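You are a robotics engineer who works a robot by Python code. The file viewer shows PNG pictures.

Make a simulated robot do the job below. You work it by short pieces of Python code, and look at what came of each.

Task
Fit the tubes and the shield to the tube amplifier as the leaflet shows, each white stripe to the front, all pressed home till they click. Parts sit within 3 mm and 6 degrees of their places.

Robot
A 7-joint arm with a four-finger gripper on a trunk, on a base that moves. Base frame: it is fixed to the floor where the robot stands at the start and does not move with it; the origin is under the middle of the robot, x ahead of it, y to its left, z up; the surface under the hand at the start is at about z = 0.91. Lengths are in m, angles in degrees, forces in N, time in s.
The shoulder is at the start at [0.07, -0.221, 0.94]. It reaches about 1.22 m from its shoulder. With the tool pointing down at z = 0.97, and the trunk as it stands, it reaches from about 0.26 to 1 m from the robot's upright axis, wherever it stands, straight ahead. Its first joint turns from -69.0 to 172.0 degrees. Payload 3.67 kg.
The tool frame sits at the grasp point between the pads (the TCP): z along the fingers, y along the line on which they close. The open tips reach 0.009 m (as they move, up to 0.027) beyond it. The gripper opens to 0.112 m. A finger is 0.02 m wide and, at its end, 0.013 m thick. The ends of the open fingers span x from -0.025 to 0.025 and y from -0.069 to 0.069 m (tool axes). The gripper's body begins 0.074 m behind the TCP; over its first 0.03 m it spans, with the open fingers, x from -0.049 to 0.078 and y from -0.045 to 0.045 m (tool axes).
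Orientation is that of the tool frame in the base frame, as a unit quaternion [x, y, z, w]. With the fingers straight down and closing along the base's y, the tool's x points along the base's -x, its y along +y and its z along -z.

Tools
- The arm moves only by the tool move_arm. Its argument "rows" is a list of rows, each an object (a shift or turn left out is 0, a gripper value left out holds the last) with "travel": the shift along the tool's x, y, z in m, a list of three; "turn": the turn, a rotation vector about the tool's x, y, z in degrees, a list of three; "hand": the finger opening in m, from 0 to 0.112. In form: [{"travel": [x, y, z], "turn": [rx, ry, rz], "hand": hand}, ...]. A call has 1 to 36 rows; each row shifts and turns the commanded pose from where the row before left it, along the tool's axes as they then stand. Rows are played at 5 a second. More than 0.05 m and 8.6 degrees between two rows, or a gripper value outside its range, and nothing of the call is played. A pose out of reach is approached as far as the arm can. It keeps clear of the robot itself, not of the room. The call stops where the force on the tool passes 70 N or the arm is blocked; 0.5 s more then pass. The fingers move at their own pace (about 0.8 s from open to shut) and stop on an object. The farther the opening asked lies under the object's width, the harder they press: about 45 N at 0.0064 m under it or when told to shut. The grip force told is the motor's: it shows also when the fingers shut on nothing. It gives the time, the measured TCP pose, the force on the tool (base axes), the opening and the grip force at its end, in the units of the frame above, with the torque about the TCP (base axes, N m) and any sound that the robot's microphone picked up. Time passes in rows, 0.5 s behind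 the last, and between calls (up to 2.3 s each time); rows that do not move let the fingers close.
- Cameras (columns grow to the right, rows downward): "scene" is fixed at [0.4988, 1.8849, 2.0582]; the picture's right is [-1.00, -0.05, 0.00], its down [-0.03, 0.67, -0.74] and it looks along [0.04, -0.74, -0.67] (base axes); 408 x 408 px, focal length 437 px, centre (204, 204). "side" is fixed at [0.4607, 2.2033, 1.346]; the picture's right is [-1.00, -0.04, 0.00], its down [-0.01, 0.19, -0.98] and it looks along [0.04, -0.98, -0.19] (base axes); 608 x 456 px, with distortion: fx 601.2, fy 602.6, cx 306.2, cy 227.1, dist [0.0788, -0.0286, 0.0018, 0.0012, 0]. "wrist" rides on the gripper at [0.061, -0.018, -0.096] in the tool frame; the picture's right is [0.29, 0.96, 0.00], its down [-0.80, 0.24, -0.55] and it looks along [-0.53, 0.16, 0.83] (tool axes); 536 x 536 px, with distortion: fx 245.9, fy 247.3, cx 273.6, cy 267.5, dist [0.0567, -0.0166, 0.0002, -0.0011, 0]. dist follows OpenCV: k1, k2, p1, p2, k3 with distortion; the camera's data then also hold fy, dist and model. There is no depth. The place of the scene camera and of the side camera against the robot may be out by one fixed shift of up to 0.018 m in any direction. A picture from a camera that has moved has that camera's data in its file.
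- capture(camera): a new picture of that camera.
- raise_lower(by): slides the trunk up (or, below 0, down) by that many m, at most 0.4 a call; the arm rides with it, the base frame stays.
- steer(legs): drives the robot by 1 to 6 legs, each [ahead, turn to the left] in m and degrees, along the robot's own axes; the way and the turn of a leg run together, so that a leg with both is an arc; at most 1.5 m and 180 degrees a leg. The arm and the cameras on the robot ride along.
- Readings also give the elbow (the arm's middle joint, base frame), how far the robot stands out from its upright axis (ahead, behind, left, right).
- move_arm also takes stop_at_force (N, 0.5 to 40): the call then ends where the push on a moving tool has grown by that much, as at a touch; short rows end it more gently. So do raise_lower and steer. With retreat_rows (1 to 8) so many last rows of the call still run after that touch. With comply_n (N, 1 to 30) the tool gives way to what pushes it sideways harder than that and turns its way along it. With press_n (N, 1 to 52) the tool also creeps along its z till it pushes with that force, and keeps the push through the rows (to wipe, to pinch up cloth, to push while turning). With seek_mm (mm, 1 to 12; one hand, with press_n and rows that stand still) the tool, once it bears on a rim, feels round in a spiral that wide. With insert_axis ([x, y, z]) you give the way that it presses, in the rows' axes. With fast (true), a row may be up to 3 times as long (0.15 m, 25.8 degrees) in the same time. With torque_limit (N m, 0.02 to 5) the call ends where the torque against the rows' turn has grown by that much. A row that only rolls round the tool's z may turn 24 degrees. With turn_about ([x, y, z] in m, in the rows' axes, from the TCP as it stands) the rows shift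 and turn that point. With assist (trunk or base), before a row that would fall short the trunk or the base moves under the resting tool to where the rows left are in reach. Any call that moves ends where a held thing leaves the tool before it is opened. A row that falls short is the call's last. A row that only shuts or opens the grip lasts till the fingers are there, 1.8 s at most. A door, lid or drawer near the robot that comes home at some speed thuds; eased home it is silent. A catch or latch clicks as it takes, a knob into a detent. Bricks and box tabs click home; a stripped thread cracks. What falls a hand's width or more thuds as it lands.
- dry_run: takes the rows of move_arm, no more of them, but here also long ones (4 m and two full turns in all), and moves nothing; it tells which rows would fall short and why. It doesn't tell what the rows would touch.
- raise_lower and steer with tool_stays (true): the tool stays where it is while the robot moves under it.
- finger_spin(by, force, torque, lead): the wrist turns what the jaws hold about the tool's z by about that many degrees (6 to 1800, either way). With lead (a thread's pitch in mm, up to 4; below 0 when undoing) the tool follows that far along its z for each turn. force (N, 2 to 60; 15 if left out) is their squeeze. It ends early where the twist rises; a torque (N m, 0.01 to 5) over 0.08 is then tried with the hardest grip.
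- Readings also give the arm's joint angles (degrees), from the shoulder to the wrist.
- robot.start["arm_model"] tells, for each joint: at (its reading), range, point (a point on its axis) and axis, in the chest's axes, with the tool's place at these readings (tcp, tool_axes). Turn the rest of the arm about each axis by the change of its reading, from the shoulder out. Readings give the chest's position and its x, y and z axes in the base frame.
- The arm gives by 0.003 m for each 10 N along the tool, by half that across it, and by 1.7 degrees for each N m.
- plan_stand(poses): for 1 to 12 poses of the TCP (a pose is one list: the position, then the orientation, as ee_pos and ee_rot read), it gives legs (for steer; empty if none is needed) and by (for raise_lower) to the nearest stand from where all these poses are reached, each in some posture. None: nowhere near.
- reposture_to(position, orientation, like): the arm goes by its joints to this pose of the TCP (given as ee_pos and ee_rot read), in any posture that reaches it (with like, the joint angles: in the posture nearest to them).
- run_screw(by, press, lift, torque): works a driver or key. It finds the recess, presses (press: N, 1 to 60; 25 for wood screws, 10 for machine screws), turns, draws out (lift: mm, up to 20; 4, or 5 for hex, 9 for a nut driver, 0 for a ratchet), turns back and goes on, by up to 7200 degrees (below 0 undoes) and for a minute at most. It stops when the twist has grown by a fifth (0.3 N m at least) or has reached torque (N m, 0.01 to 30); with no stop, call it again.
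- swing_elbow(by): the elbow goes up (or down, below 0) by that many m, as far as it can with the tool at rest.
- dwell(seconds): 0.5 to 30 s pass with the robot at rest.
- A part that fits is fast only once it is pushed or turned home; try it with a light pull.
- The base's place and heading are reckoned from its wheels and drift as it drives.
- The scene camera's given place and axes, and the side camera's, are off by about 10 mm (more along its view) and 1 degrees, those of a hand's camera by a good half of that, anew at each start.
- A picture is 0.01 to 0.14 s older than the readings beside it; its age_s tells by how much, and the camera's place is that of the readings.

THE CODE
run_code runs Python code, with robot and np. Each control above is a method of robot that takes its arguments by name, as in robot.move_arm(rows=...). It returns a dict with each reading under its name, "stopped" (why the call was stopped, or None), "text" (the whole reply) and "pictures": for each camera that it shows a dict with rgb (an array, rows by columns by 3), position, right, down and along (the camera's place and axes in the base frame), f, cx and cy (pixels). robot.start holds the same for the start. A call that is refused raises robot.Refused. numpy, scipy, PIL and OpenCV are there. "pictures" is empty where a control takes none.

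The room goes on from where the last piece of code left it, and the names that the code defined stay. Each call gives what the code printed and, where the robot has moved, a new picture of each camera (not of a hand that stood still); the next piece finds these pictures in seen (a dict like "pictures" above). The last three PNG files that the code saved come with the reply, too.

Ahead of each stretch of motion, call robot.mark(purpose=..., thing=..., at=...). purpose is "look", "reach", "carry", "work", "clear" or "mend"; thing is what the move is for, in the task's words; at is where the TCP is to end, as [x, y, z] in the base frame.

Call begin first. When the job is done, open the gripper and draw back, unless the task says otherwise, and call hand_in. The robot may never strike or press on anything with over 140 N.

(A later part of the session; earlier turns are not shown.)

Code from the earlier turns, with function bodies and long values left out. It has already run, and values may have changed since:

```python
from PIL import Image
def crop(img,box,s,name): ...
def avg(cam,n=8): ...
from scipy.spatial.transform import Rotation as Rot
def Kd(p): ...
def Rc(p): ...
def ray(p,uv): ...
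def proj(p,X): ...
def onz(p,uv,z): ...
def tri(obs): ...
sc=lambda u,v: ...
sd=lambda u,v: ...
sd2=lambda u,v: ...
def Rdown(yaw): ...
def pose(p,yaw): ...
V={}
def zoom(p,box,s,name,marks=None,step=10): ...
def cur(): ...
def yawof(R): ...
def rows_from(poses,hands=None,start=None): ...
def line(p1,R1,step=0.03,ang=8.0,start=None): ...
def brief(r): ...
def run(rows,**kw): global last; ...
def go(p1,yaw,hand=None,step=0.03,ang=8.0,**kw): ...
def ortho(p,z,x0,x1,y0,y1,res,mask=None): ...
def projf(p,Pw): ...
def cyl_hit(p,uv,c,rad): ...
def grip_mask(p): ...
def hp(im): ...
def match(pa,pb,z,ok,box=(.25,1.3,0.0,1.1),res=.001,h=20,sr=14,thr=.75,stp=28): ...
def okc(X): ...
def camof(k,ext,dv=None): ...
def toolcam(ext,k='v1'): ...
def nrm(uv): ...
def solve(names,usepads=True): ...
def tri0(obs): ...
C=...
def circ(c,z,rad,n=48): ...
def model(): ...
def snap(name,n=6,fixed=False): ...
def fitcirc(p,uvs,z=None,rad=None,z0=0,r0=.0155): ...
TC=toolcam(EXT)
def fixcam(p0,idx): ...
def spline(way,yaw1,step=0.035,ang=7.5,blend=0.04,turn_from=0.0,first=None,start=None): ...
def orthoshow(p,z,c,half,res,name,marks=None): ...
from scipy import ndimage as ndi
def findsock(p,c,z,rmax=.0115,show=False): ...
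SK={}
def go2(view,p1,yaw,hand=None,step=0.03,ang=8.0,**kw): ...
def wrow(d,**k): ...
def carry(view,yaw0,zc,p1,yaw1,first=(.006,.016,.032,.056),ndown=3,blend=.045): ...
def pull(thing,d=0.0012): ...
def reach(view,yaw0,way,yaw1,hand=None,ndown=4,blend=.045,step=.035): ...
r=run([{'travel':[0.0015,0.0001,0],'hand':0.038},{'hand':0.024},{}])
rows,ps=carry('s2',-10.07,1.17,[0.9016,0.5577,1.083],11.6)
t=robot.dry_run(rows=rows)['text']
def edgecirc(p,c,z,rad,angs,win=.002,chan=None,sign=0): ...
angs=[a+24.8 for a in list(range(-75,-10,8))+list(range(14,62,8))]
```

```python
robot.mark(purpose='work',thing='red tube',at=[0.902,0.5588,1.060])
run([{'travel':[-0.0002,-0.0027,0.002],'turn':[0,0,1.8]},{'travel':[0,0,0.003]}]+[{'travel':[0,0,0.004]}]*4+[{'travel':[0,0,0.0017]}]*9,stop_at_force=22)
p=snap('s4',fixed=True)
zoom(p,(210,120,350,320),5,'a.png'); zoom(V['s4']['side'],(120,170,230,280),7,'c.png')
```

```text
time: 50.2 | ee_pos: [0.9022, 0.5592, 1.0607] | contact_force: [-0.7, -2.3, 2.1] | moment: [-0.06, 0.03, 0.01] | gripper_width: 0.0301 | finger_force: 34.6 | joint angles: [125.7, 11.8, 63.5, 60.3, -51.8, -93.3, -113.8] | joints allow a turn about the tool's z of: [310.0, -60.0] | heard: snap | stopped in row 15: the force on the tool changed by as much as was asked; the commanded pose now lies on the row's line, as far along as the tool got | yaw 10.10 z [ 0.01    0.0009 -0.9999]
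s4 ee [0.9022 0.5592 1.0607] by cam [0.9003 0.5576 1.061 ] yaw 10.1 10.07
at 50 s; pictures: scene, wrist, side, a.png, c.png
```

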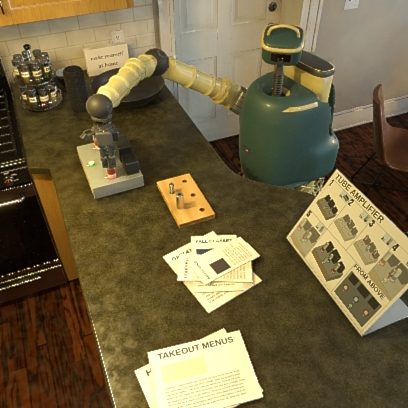

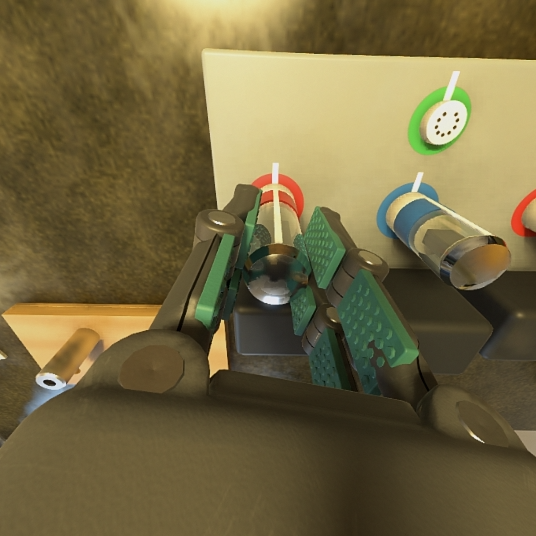

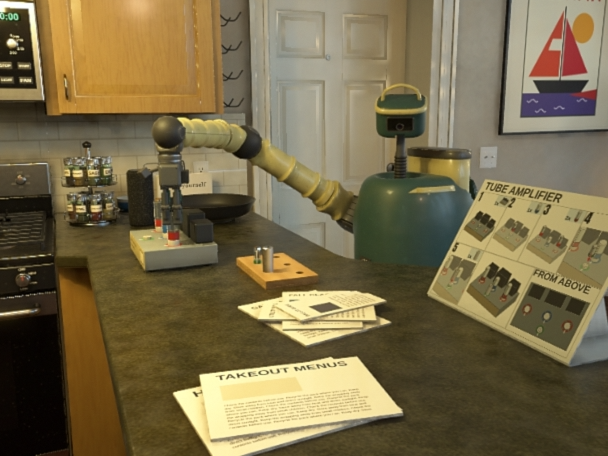

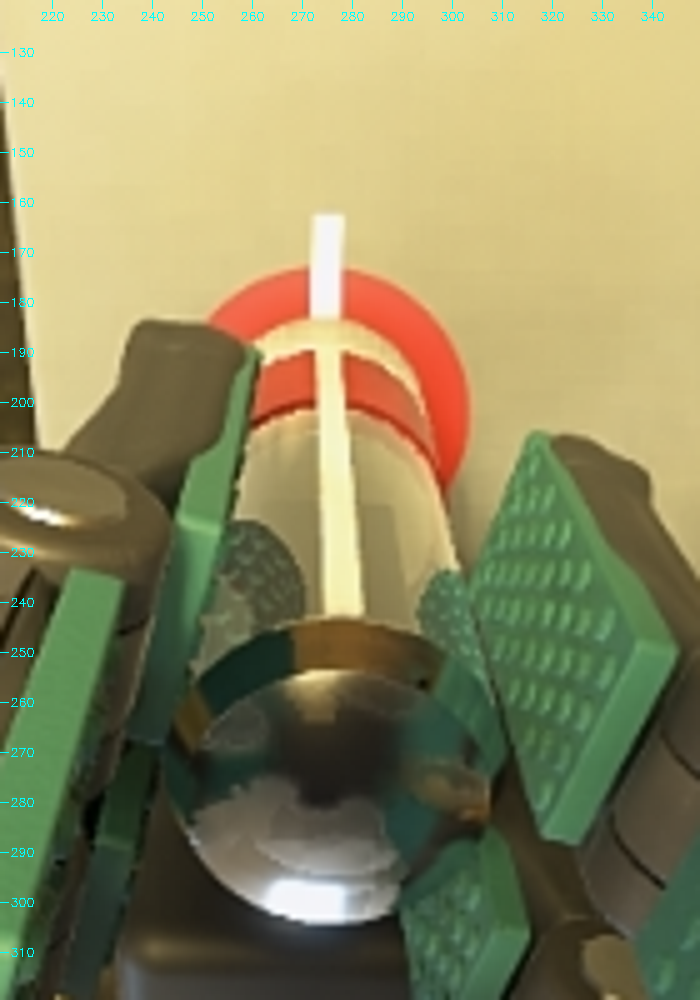

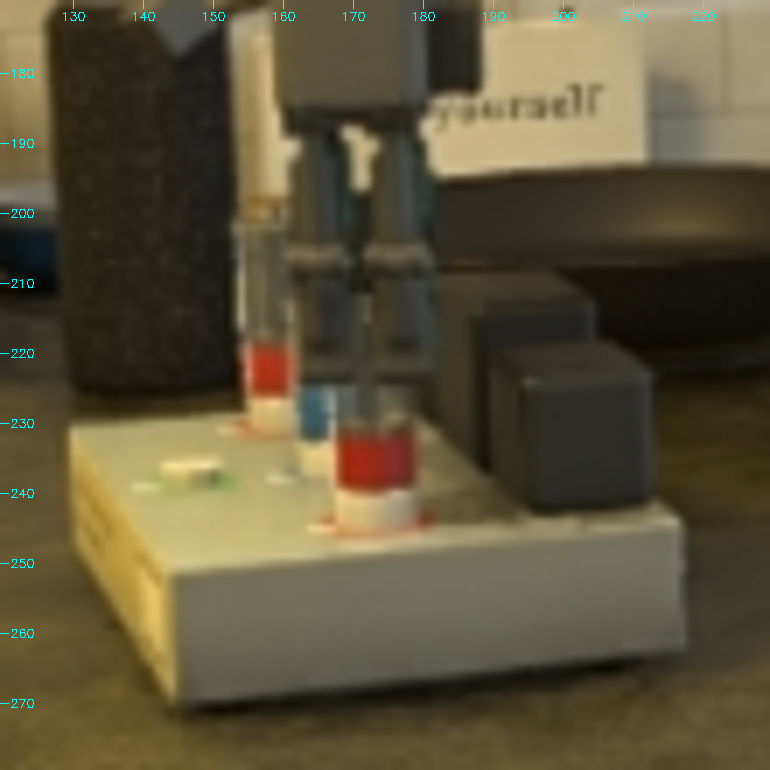

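```python
def reach(view,way,yaw1,hand=None,ndown=4,blend=.045,step=.035):
    st=(V[view]['ee'],V[view]['R']); yaw0=yawof(st[1]); ps=spline(way,yaw0,start=st,blend=blend,step=step); n=len(ps)
    ps=[(q,Rdown(yaw0+(yaw1-yaw0)*min(1,(i+1)/(n-ndown)))) for i,(q,_) in enumerate(ps)]
    return rows_from(ps,[None,hand]+[None]*(n-2),start=st)
if pull('red tube',.0014):
    robot.mark(purpose='clear',thing='red tube',at=[0.902,0.5588,1.125])
    run([{'hand':0.05},{'travel':[0,0,-0.012]},{'travel':[0,0,-0.025]},{'travel':[0,0,-0.025]}])
    snap('s5',3)
    rows=reach('s5',[[0.83,0.572,1.125],[0.6630,0.6045,1.085],[0.6630,0.6045,0.975]],77,hand=0.04,ndown=3,step=.03)
    t=robot.dry_run(rows=rows)['text']; print(len(rows),t,max(np.linalg.norm(r['turn']) for r in rows))
    if t.startswith('every'):
        robot.mark(purpose='reach',thing='green tube',at=[0.663,0.6045,0.975]); run(rows)
        p=snap('g1',fixed=True); zoom(p,(220,170,350,310),8,'a.png',projf(TC,np.vstack([circ([0,0],.040,.01),circ([0,0],.002,.01)])))
```

```text
time: 51.1 | ee_pos: [0.9024, 0.5592, 1.0607] | contact_force: [0.6, -5.5, -1.6] | mean force: [0.97, -5.37, -1.25] | moment: [-0.05, -0.09, 0.03] | gripper_width: 0.0301 | finger_force: 34.8 | joint angles: [125.6, 11.7, 63.5, 59.9, -51.5, -93.7, -114.0] | joints allow a turn about the tool's z of: [310.0, -60.0] | yaw 10.10 z [ 0.  0. -1.]
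at 51 s; pictures: scene, wrist, side
```

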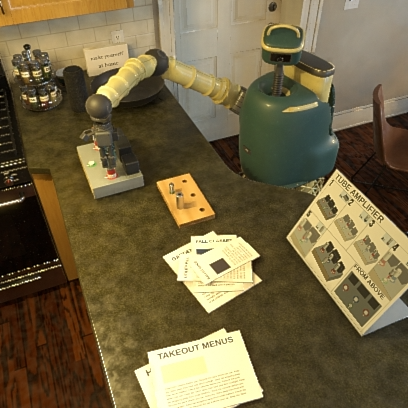

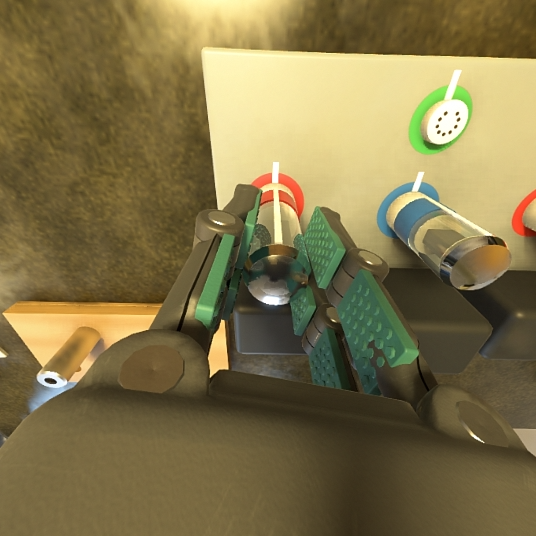

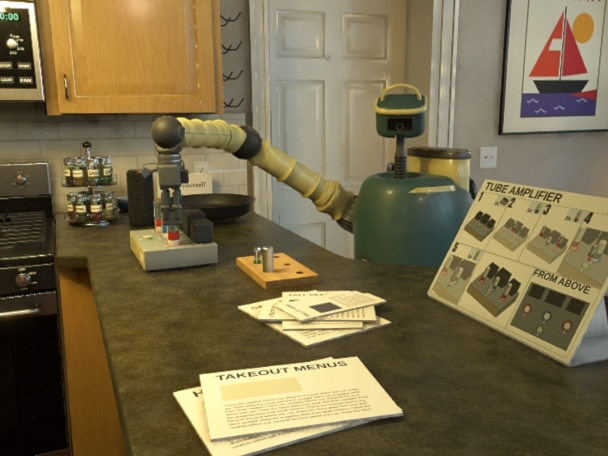

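```python
r=run([{'travel':[0,0,-.001]},{},{}])
if r['mean force'][2]<-2:
    robot.mark(purpose='clear',thing='red tube',at=[0.902,0.5588,1.125])
    run([{'hand':0.05},{'travel':[0,0,-0.012]},{'travel':[0,0,-0.025]},{'travel':[0,0,-0.025]}])
    snap('s5',3)
    rows=reach('s5',[[0.83,0.572,1.125],[0.6630,0.6045,1.085],[0.6630,0.6045,0.975]],77,hand=0.04,ndown=3,step=.03)
    t=robot.dry_run(rows=rows)['text']; print(len(rows),t,max(np.linalg.norm(r['turn']) for r in rows))
    if t.startswith('every'):
        robot.mark(purpose='reach',thing='green tube',at=[0.663,0.6045,0.975]); run(rows)
        p=snap('g1',fixed=True); zoom(p,(220,170,350,310),8,'a.png',projf(TC,np.vstack([circ([0,0],.040,.01),circ([0,0],.002,.01)])))
```

```text
time: 51.8 | ee_pos: [0.9024, 0.5592, 1.0607] | contact_force: [0.9, -3.0, -4.5] | mean force: [0.53, -4.28, -4.98] | moment: [-0.04, -0.09, 0.02] | gripper_width: 0.0301 | finger_force: 34.5 | joint angles: [125.7, 11.7, 63.5, 60.0, -51.5, -93.6, -113.9] | joints allow a turn about the tool's z of: [310.0, -60.0] | yaw 10.10 z [-0.002  -0.0002 -1.    ]
time: 53.7 | ee_pos: [0.9001, 0.5598, 1.1234] | contact_force: [-0.2, -1.3, -0.2] | moment: [0.02, 0.01, 0.02] | gripper_width: 0.0497 | finger_force: 0.0 | joint angles: [127.9, 8.9, 63.5, 52.5, -49.4, -98.9, -117.0] | joints allow a turn about the tool's z of: [310.0, -60.0] | yaw 10.10 z [-0.0022  0.0018 -1.    ]
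s5 ee [0.9001 0.5598 1.1234] by cam [0.9009 0.5588 1.1256] yaw 10.1 10.05
12 every row is in reach 7.437548238243537
time: 56.6 | ee_pos: [0.6651, 0.6043, 0.9755] | contact_force: [0.1, -0.4, 0.2] | moment: [0.03, 0.06, -0.04] | gripper_width: 0.0394 | finger_force: 0.0 | joint angles: [122.8, 8.9, 75.1, 83.9, -57.1, -86.0, -152.5] | joints allow a turn about the tool's z of: [240.0, -20.0] | yaw 76.76 z [ 0.0078 -0.0066 -0.9999]
g1 ee [0.6651 0.6043 0.9755] by cam [0.6659 0.603  0.9762] yaw 76.76 76.86
at 57 s; pictures: scene, wrist, side, a.png
```

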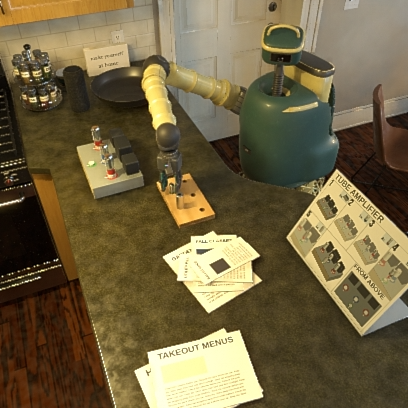

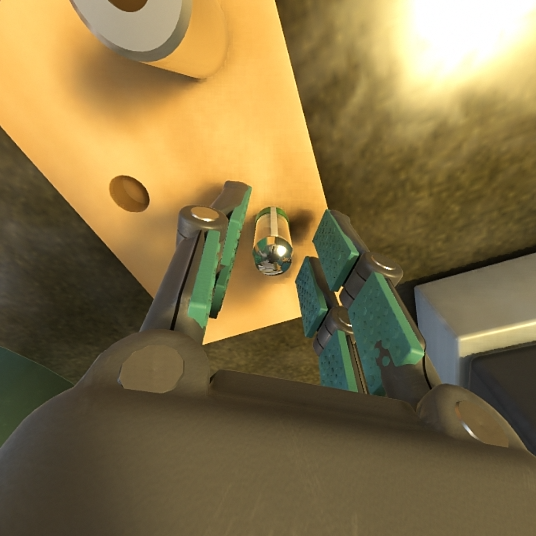

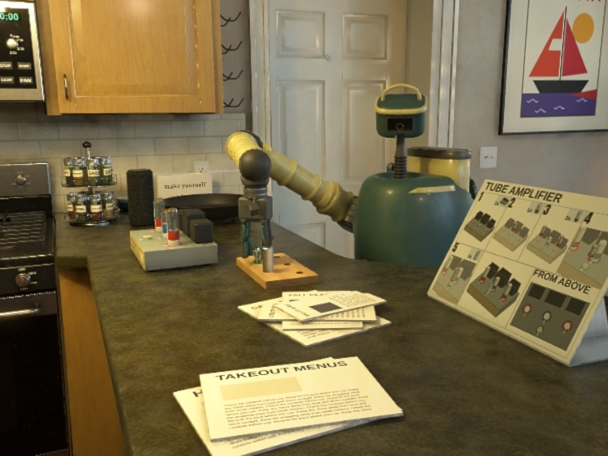

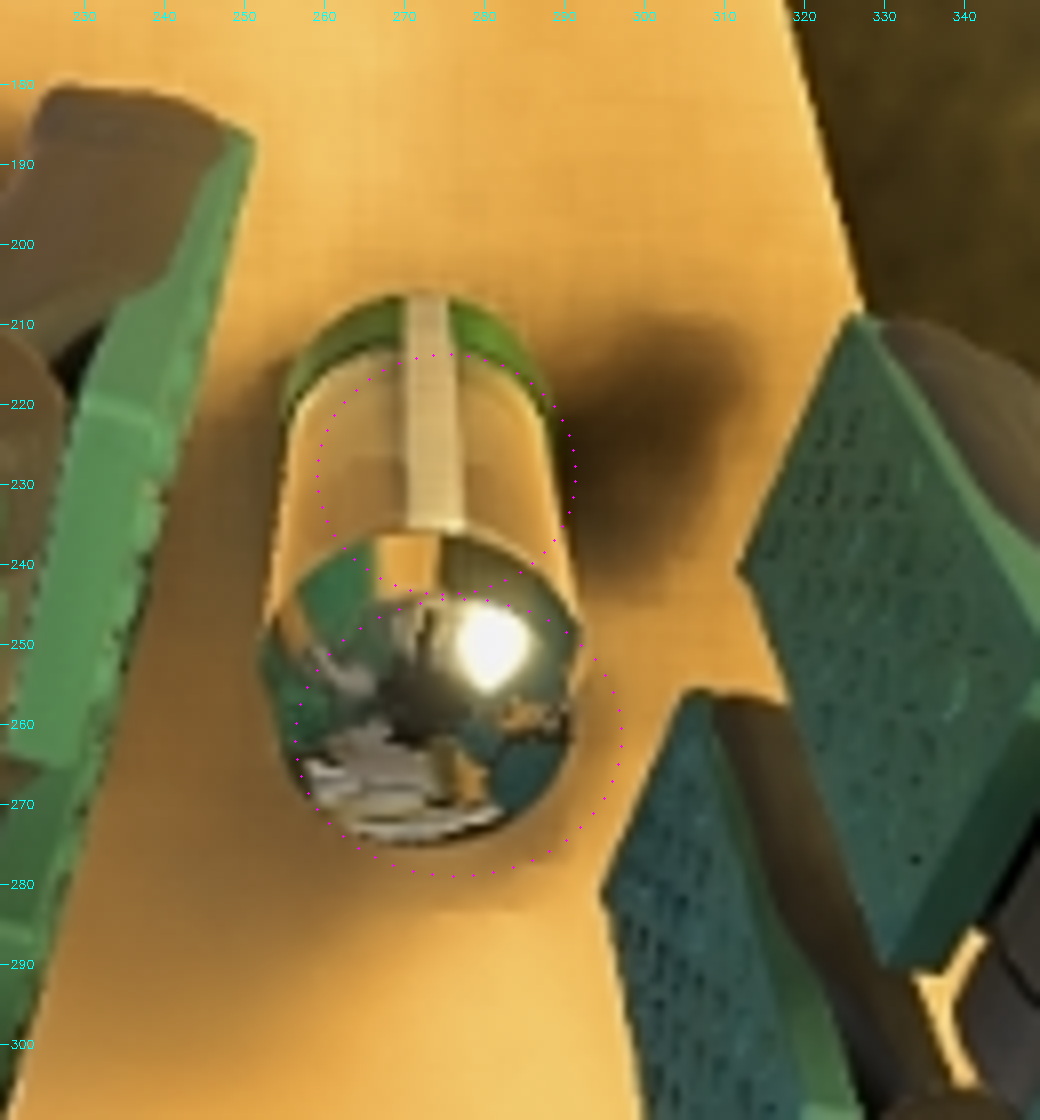

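```python
base=[(255.7,217),(258.5,211.7),(263,208),(268.5,206.2),(277,206.8),(282,209.5),(286.3,215)]; cap=[(252.3,250),(256.5,242.3),(264,237.2),(272,236),(281,237.7),(288,243),(291.7,249)]
print(fitcirc(TC,base,z=.0418),fitcirc(TC,base,z=.0418,rad=.0102)); print(fitcirc(TC,cap,z=.004))
print(fitcirc(p,base,z=.934))
c=fitcirc(TC,base,z=.0418)[0]
for uv in [(272.7,206.6),(274,235)]: print(cyl_hit(TC,uv,c,c[2]+.0004))
print(V['g1']['R'][:,2], np.degrees(Rot.from_matrix(V['g1']['R'].T@Rdown(76.8)).as_rotvec()))
```

```text
(array([ 0.0033, -0.0035,  0.0101]), np.float64(0.03)) (array([ 0.0031, -0.0034, -0.    ]), np.float64(0.05))
(array([ 0.0027, -0.0032,  0.0099]), np.float64(0.06))
(array([0.6632, 0.6074, 0.0101]), np.float64(0.03))
(np.float64(-12.246121418116367), np.float64(0.03953459116391572))
(np.float64(-11.0497873700727), np.float64(0.0025317707662325106))
[ 0.0075 -0.0051 -1.    ] [0.4826 0.1881 0.0142]
at 57 s; pictures: none, as the robot has not moved
```

```python
r=run([{'travel':[0.003,-0.0032,0.0005],'turn':[0.4,0.15,0],'hand':0.030},{'hand':0.0122},{}])
p=snap('g2'); zoom(p,(220,170,350,310),8,'a.png',projf(TC,np.vstack([circ([0,0],.0413,.01),circ([0,0],.003,.01)])))
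```

```text
time: 57.5 | ee_pos: [0.6621, 0.6077, 0.976] | contact_force: [0.4, -2.8, 0.5] | mean force: [-0.06, -1.74, 0.38] | moment: [-0.11, -0.04, -0.02] | gripper_width: 0.0184 | finger_force: 31.0 | joint angles: [122.6, 8.6, 75.2, 83.5, -56.8, -85.7, -152.5] | joints allow a turn about the tool's z of: [240.0, -20.0] | yaw 76.76 z [-0.0016 -0.0012 -1.    ]
g2 ee [0.6621 0.6077 0.976 ] by cam [0.6636 0.6075 0.9755] yaw 76.76 76.91
at 58 s; pictures: scene, wrist, side, a.png
```

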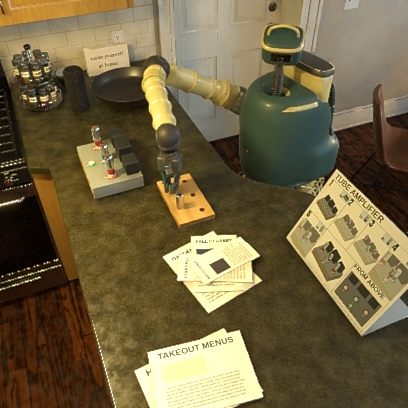

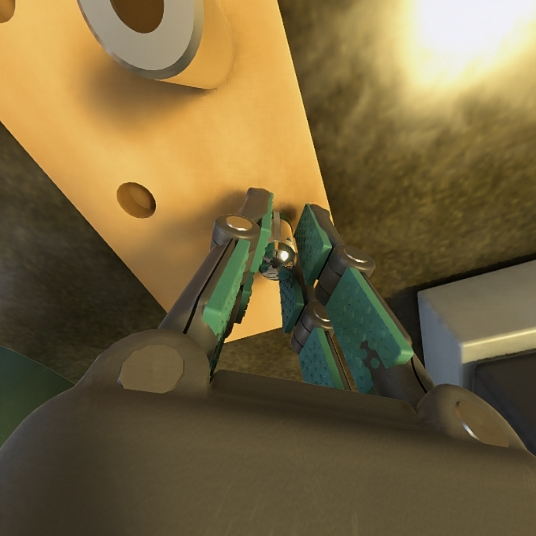

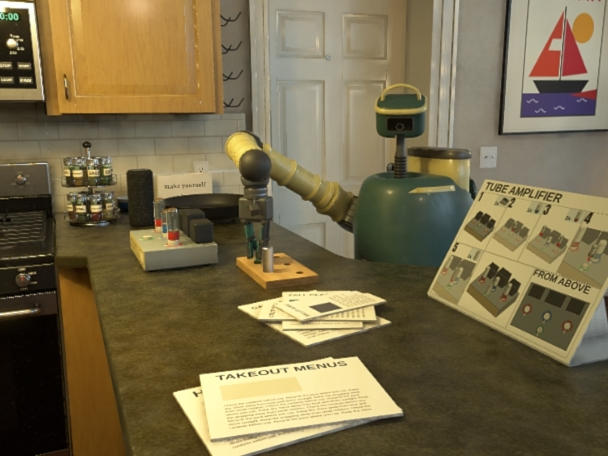

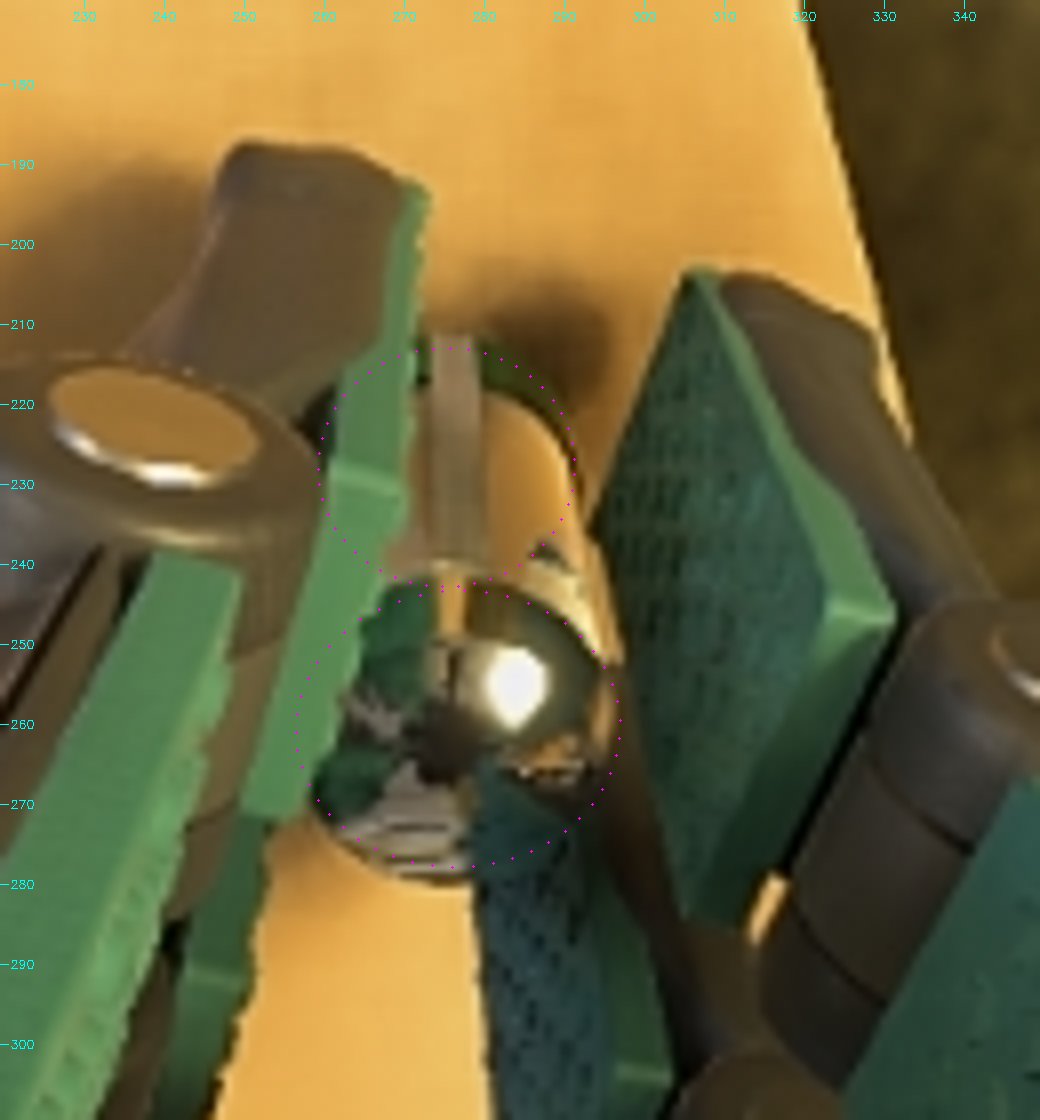

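```python
rows,ps=carry('g2',76.83,1.155,[0.9957,0.4870,1.045],11.8)
print(np.array([q for q,_ in ps])[-7:])
t=robot.dry_run(rows=rows)['text']; print(len(rows),t)
if t.startswith('every'):
    robot.mark(purpose='carry',thing='green tube',at=[0.9957,0.487,1.045]); run(rows)
    p=snap('g3',fixed=True)
    zoom(p,(230,150,330,300),7,'a.png',np.vstack([projf(p,np.vstack([circ(SK['sockG'],.983,.0115),circ(SK['sockG'],.976,.0185)])),projf(TC,circ([0,0],.0415,.010))]))
    zoom(V['g3']['side'],(120,190,200,260),10,'c.png')
```

```text
[[0.9097 0.5181 1.155 ]
 [0.9413 0.5067 1.155 ]
 [0.9725 0.4954 1.1519]
 [0.9933 0.4879 1.1286]
 [0.9957 0.487  1.0953]
 [0.9957 0.487  1.0618]
 [0.9957 0.487  1.045 ]]
21 every row is in reach
time: 62.2 | ee_pos: [0.9956, 0.4865, 1.0416] | contact_force: [0.5, 0.5, 0.9] | moment: [-0.05, -0.03, 0.01] | gripper_width: 0.0184 | finger_force: 30.4 | joint angles: [123.8, 18.2, 61.8, 58.3, -54.5, -94.2, -123.3] | joints allow a turn about the tool's z of: [330.0, -50.0] | yaw 11.82 z [-0.0064  0.0034 -1.    ]
g3 ee [0.9956 0.4865 1.0416] by cam [0.9936 0.4878 1.0421] yaw 11.82 11.75
at 62 s; pictures: scene, wrist, side, a.png, c.png
```

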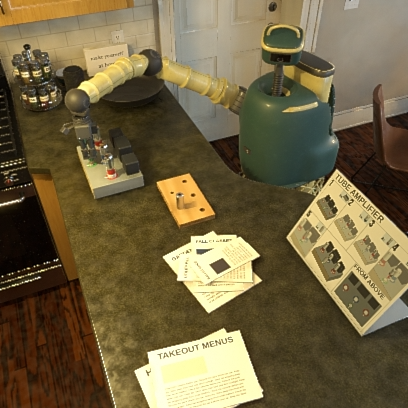

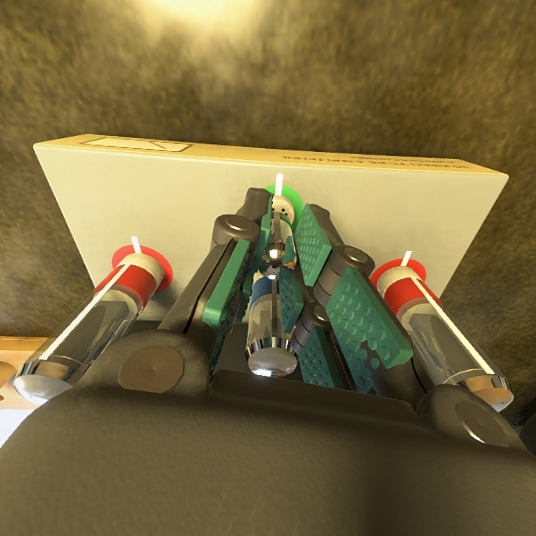

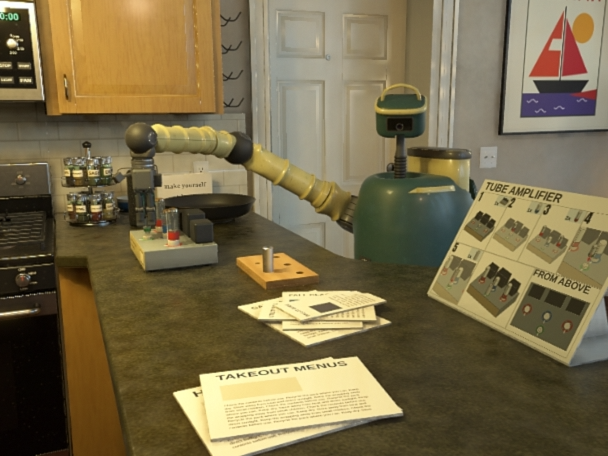

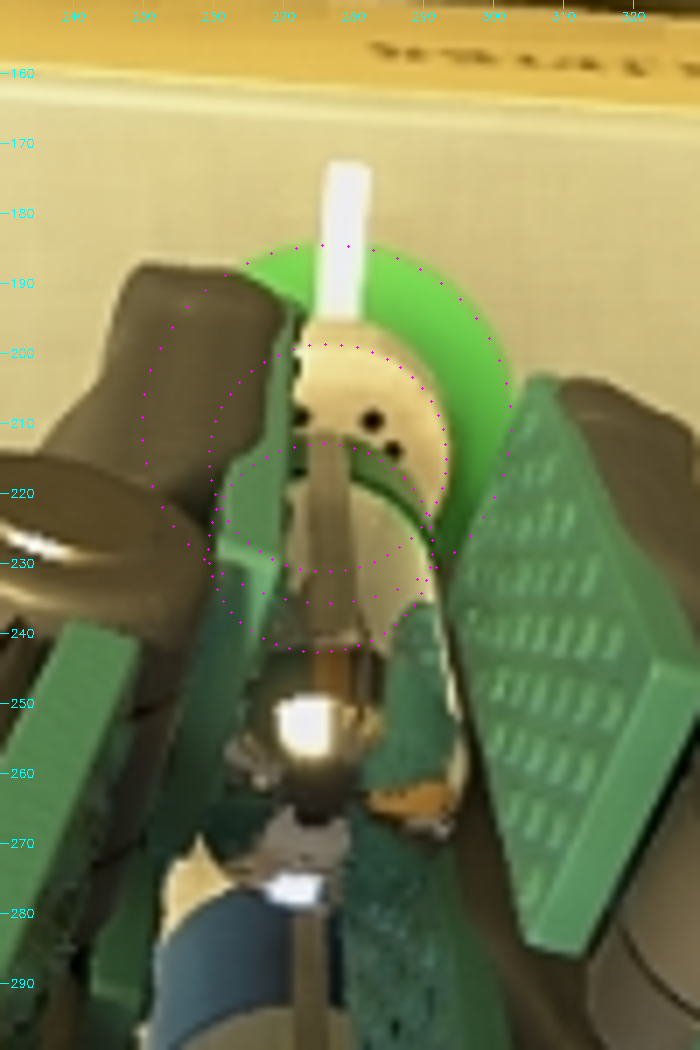

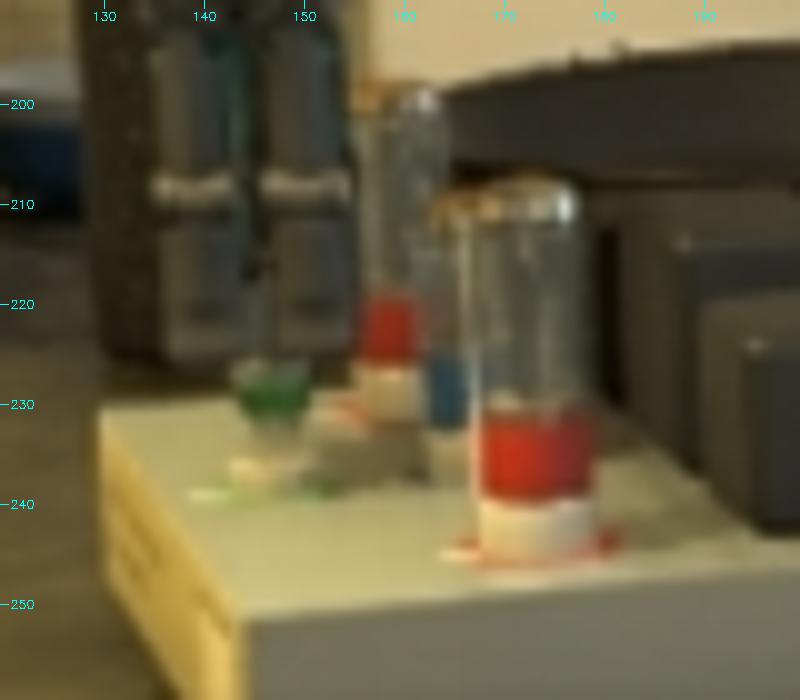

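```python
uv=edgecirc(p,SK['sockG'],.976,.0185,[a+24.8 for a in list(range(-75,-12,8))+[15,22,28]]); f1=fitcirc(p,uv,z=.976); f2=fitcirc(p,uv,z=.976,rad=.0185)
s_=p['R'].T@(np.r_[f2[0][:2],.983]-p['ee']); print(f1,f2,s_)
tb=fitcirc(TC,[(271.5,212),(281,212.2),(286,215),(290,220.5)],z=.0415,rad=.0101); print(tb)
eps=[cyl_hit(TC,uv,[.0007,0],.0105)[0] for uv in [(276.2,211.7),(277.3,240)]]; print(eps)
d=s_[:2]-[.0007,0]; assert np.linalg.norm(d)<.003
tz=float(11.8-(24.8+np.mean(eps))); print(d,tz); assert abs(tz)<4
robot.mark(purpose='work',thing='green tube',at=[0.996,0.487,1.024])
run([{'travel':[float(d[0]),float(d[1]),0.002],'turn':[0,0,tz]}]+[{'travel':[0,0,0.0035]}]*4+[{'travel':[0,0,0.0017]}]*9,stop_at_force=20)
p=snap('g4',fixed=True)
zoom(p,(230,150,330,300),7,'a.png'); zoom(V['g4']['side'],(120,190,200,260),10,'c.png')
```

```text
(array([0.9982, 0.4867, 0.0169]), np.float64(0.34)) (array([ 0.9963,  0.4866, -0.    ]), np.float64(0.44)) [0.0018 0.0012 0.0588]
(array([ 0.0008, -0.0003, -0.    ]), np.float64(0.08))
[np.float64(-15.198022577650086), np.float64(-16.70728257381425)]
[0.0011 0.0012] 2.952652575732168
time: 65.2 | ee_pos: [0.9971, 0.4875, 1.0255] | contact_force: [-1.2, -2.1, 3.5] | moment: [-0.07, 0.02, 0.01] | gripper_width: 0.0184 | finger_force: 30.2 | joint angles: [123.7, 18.5, 60.4, 59.6, -54.1, -92.4, -120.3] | joints allow a turn about the tool's z of: [330.0, -50.0] | heard: snap | stopped in row 13: the force on the tool changed by as much as was asked; the commanded pose now lies on the row's line, as far along as the tool got | yaw 8.72 z [-0.0023  0.0038 -1.    ]
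g4 ee [0.9971 0.4875 1.0255] by cam [0.9969 0.4862 1.0261] yaw 8.72 8.78
at 65 s; pictures: scene, wrist, side, a.png, c.png
```

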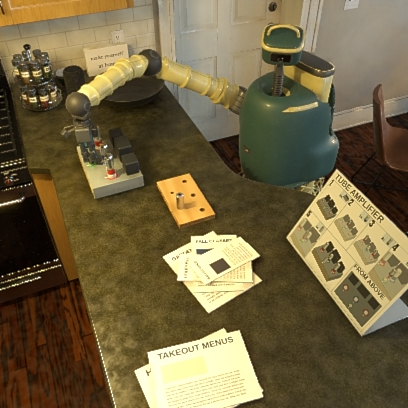

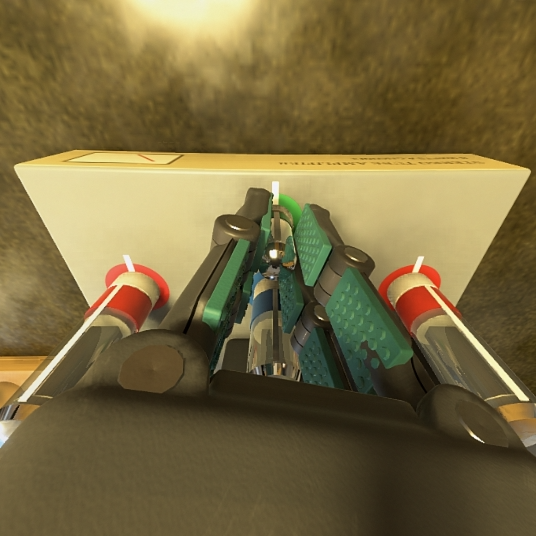

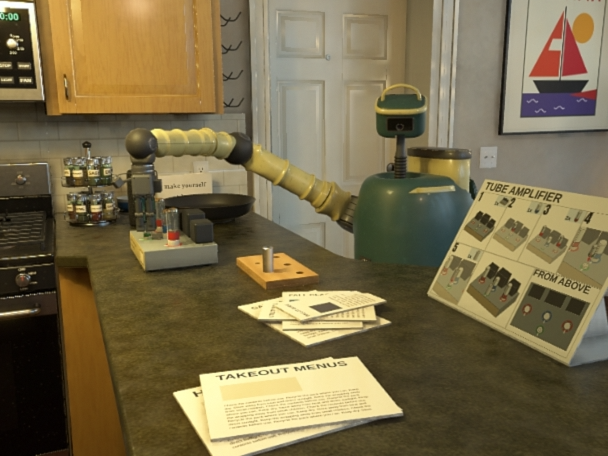

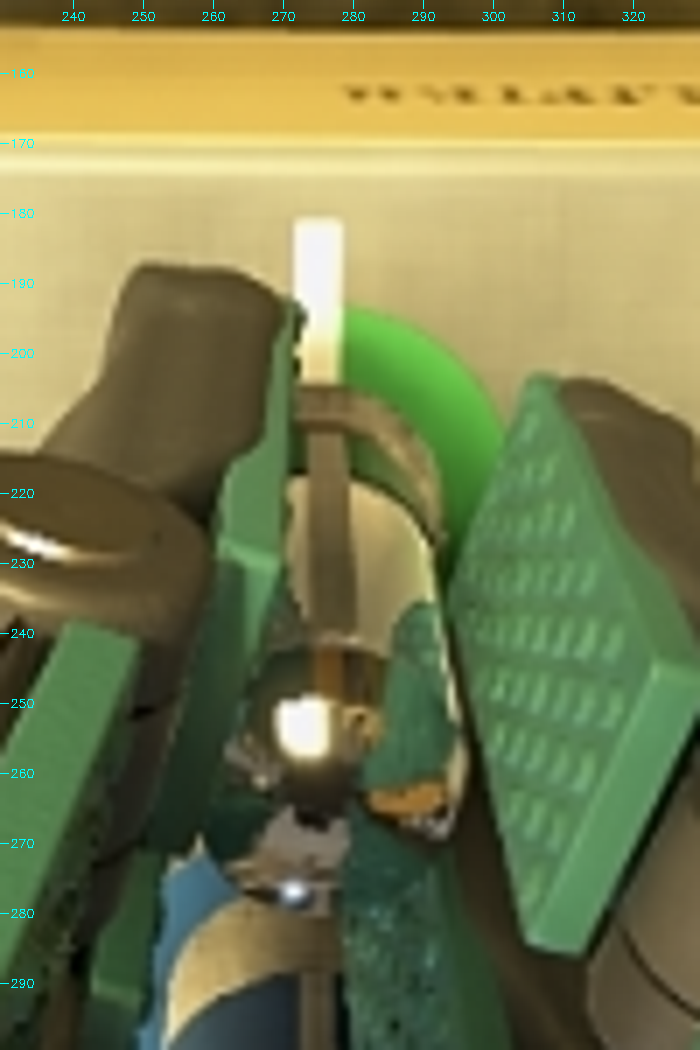

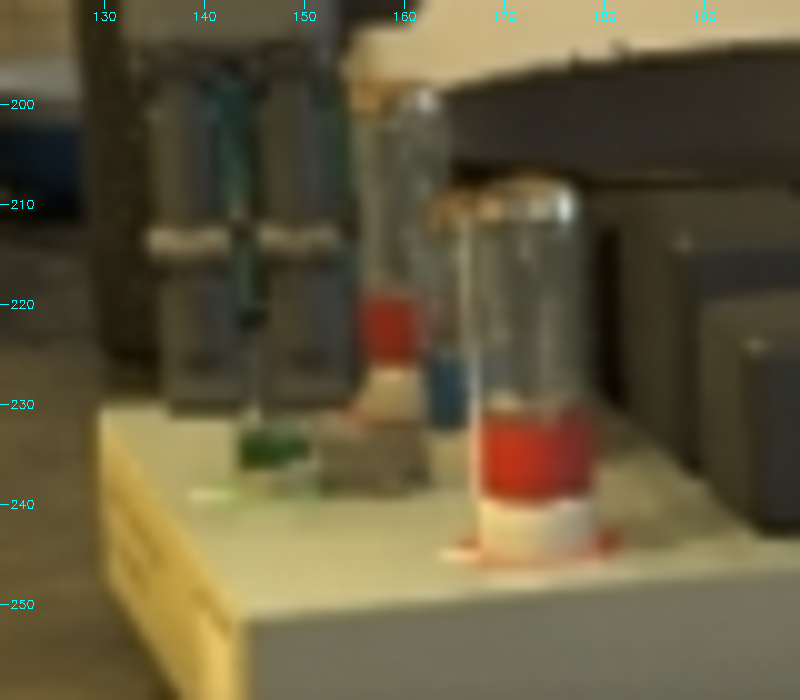

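```python
S=np.array([0.6265,0.6875,0.9965]); tiles=[]
for k in ('v1','v4','a1','s4','s2','g2'):
    q=C[k]; m=projf(q,np.vstack([circ(S,.934,.0145,24),circ(S,.9965,.0145,24)])); lo=m.min(0); hi=m.max(0); c=(lo+hi)/2; h=int(max(hi-lo)/2+8)
    box=(int(c[0]-h),int(c[1]-h),int(c[0]-h)+2*h,int(c[1]-h)+2*h); zoom(q,box,max(1,400//(2*h)+1),'/tmp/t.png',m,step=1000); tiles.append(np.array(Image.open('/tmp/t.png').resize((400,400))))
Image.fromarray(np.vstack([np.hstack(tiles[:3]),np.hstack(tiles[3:])])).save('a.png')
```

```text
at 65 s; pictures: t.png, a.png
```

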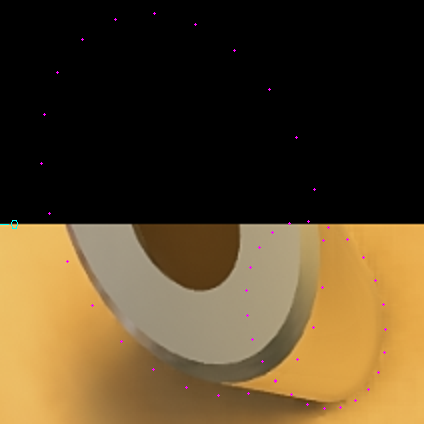

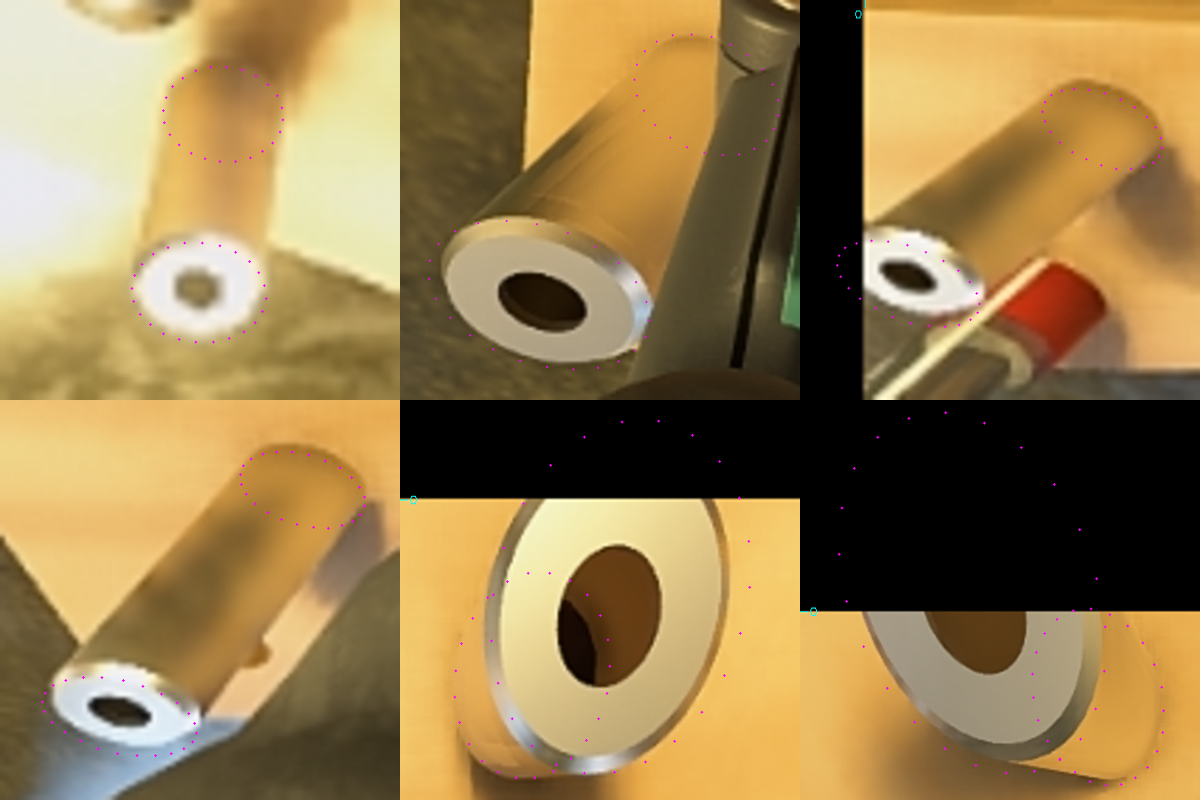

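```python
if pull('green tube',.0017):
    robot.mark(purpose='clear',thing='green tube',at=[0.9965,0.487,1.11])
    run([{'hand':0.036},{'travel':[0,0,-0.012]},{'travel':[0,0,-0.03]},{'travel':[0,0,-0.03],'hand':0.048},{'travel':[0,0,-0.02]}])
    snap('g5',4)
    rows=reach('g5',[[0.94,0.518,1.138],[0.83,0.577,1.132],[0.6268,0.6875,1.095],[0.6268,0.6875,0.989]],11,ndown=3,step=.035)
    t=robot.dry_run(rows=rows)['text']; print(len(rows),t)
    if t.startswith('every'):
        robot.mark(purpose='reach',thing='shield',at=[0.6268,0.6875,0.989]); run(rows)
        p=snap('h1',fixed=True); zoom(p,(220,170,350,320),7,'a.png',projf(TC,np.vstack([circ([0,0],.054,.0143),circ([0,0],-.007,.0143)])))
        zoom(C['g5'],(230,130,330,260),7,'b.png')
```

```text
time: 66.0 | ee_pos: [0.9972, 0.4875, 1.0255] | contact_force: [-3.1, -0.9, -4.2] | mean force: [-2.26, -1.15, -3.48] | moment: [-0.02, 0.03, 0.0] | gripper_width: 0.0184 | finger_force: 30.4 | joint angles: [123.7, 18.6, 60.4, 59.7, -54.0, -92.4, -120.3] | joints allow a turn about the tool's z of: [330.0, -50.0] | yaw 8.72 z [-0.0023  0.0038 -1.    ]
time: 68.3 | ee_pos: [0.997, 0.4857, 1.1207] | contact_force: [-0.3, -0.3, -0.4] | moment: [0.0, -0.01, -0.04] | gripper_width: 0.048 | finger_force: 0.1 | joint angles: [126.4, 14.7, 61.7, 49.2, -52.2, -100.5, -124.5] | joints allow a turn about the tool's z of: [330.0, -50.0] | yaw 8.83 z [-0.0025  0.0058 -1.    ]
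g5 ee [0.997  0.4857 1.1207] by cam [0.9964 0.485  1.1213] yaw 8.83 8.77
16 every row is in reach
time: 71.9 | ee_pos: [0.6262, 0.6873, 0.9864] | contact_force: [-0.4, 0.2, -0.5] | moment: [0.0, 0.01, -0.01] | gripper_width: 0.048 | finger_force: 0.0 | joint angles: [127.5, -3.7, 66.8, 70.7, -46.3, -82.9, -92.6] | joints allow a turn about the tool's z of: [130.0, -90.0] | yaw 11.14 z [ 0.0064 -0.0034 -1.    ]
h1 ee [0.6262 0.6873 0.9864] by cam [0.6265 0.6889 0.9877] yaw 11.14 11.04
at 72 s; pictures: scene, wrist, side, a.png, b.png
```

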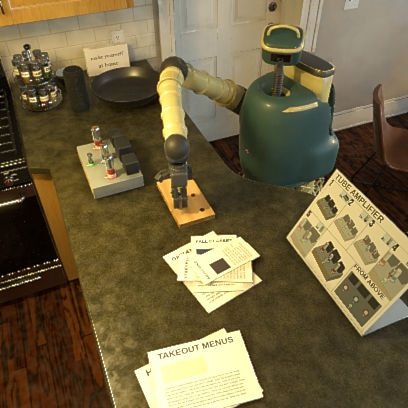

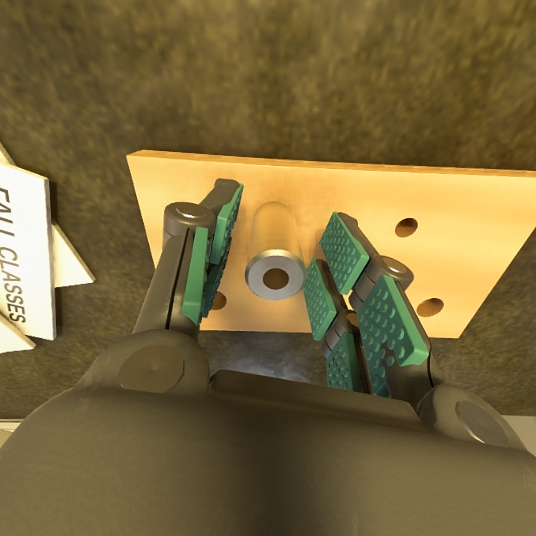

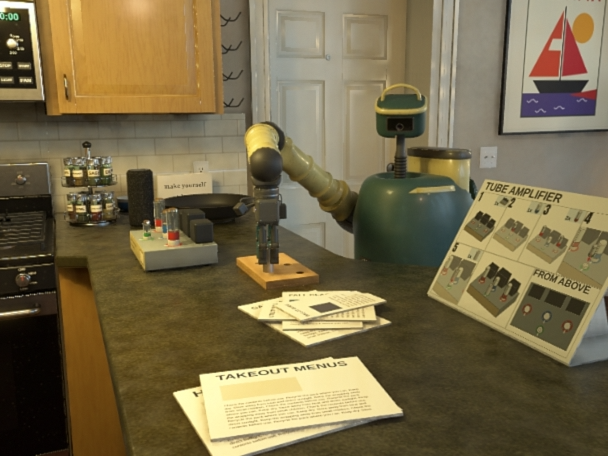

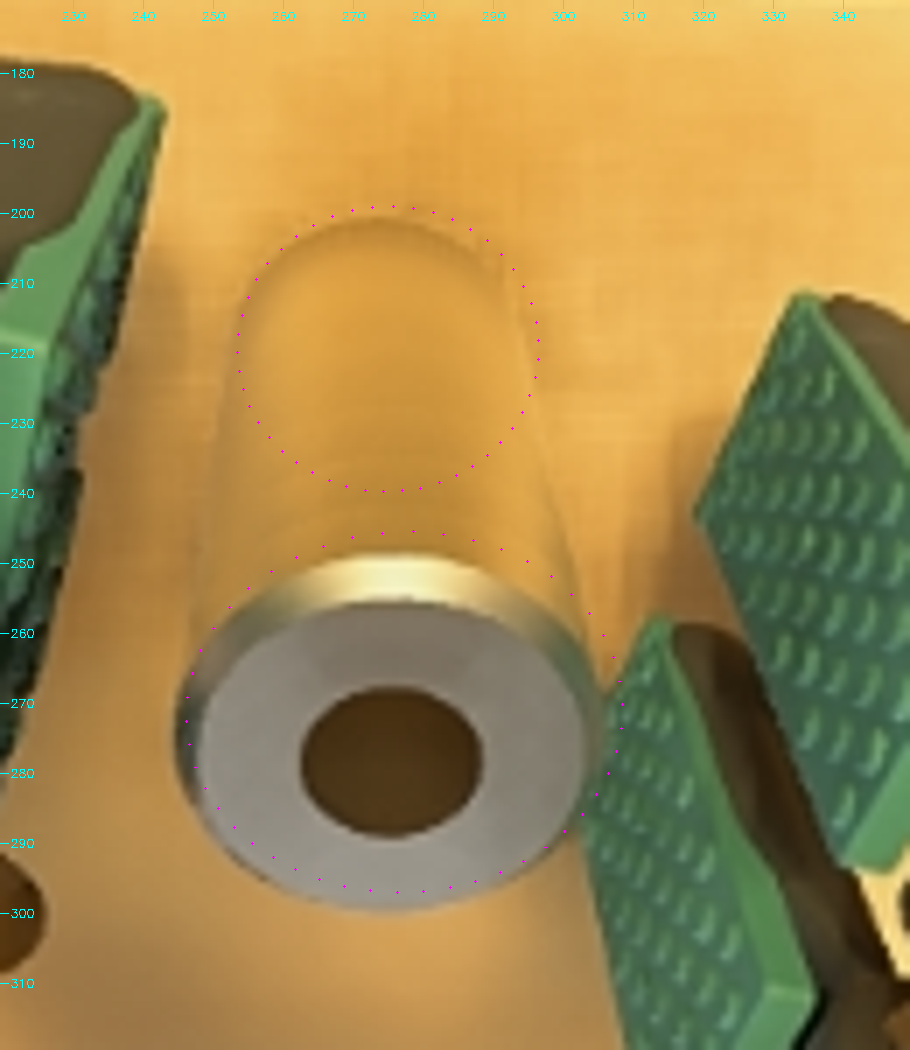

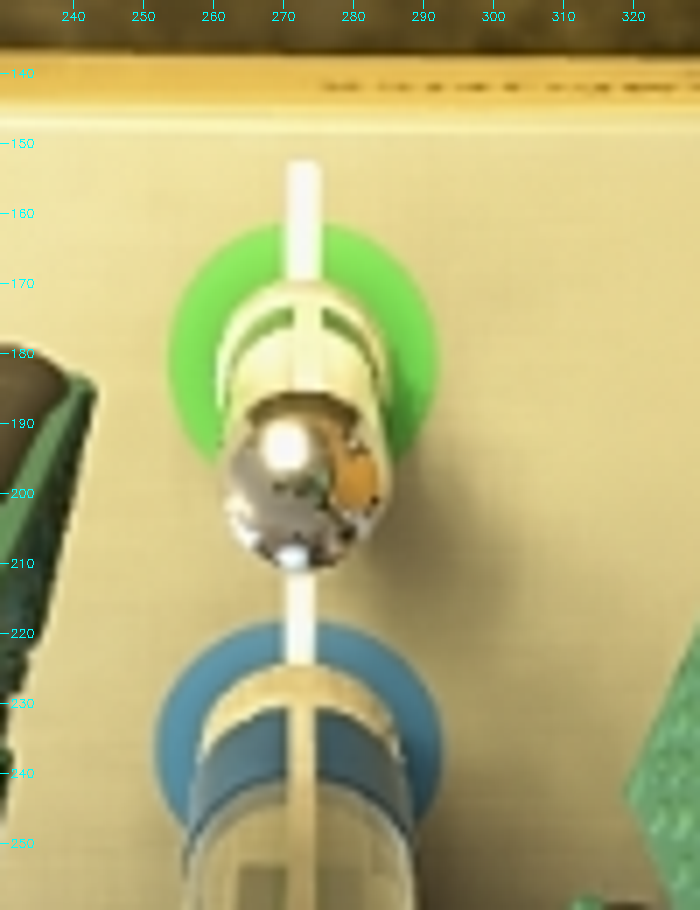

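```python
tv=np.degrees(Rot.from_matrix(V['h1']['R'].T@Rdown(11.1)).as_rotvec()); print(tv)
r=run([{'travel':[-0.0014,-0.0003,0],'turn':[float(.7*tv[0]),float(.7*tv[1]),0],'hand':0.036},{'hand':0.0205},{}])
p=snap('h2'); zoom(p,(220,170,350,320),7,'a.png',projf(TC,np.vstack([circ([0,0],.053,.014),circ([0,0],-.0065,.014),circ([0,0],-.0085,.006,16)])))
```

```text
[ 0.2728 -0.2937 -0.0133]
time: 72.7 | ee_pos: [0.6272, 0.6872, 0.9863] | contact_force: [-0.3, -0.1, 0.3] | mean force: [0.4, -0.25, 0.55] | moment: [-0.04, -0.02, 0.03] | gripper_width: 0.0266 | finger_force: 35.0 | joint angles: [127.3, -3.6, 66.9, 70.5, -45.9, -83.1, -92.7] | joints allow a turn about the tool's z of: [130.0, -90.0] | yaw 11.02 z [-0.0056 -0.0046 -1.    ]
h2 ee [0.6272 0.6872 0.9863] by cam [0.6271 0.6882 0.9866] yaw 11.02 11.02
at 73 s; pictures: scene, wrist, side, a.png
```

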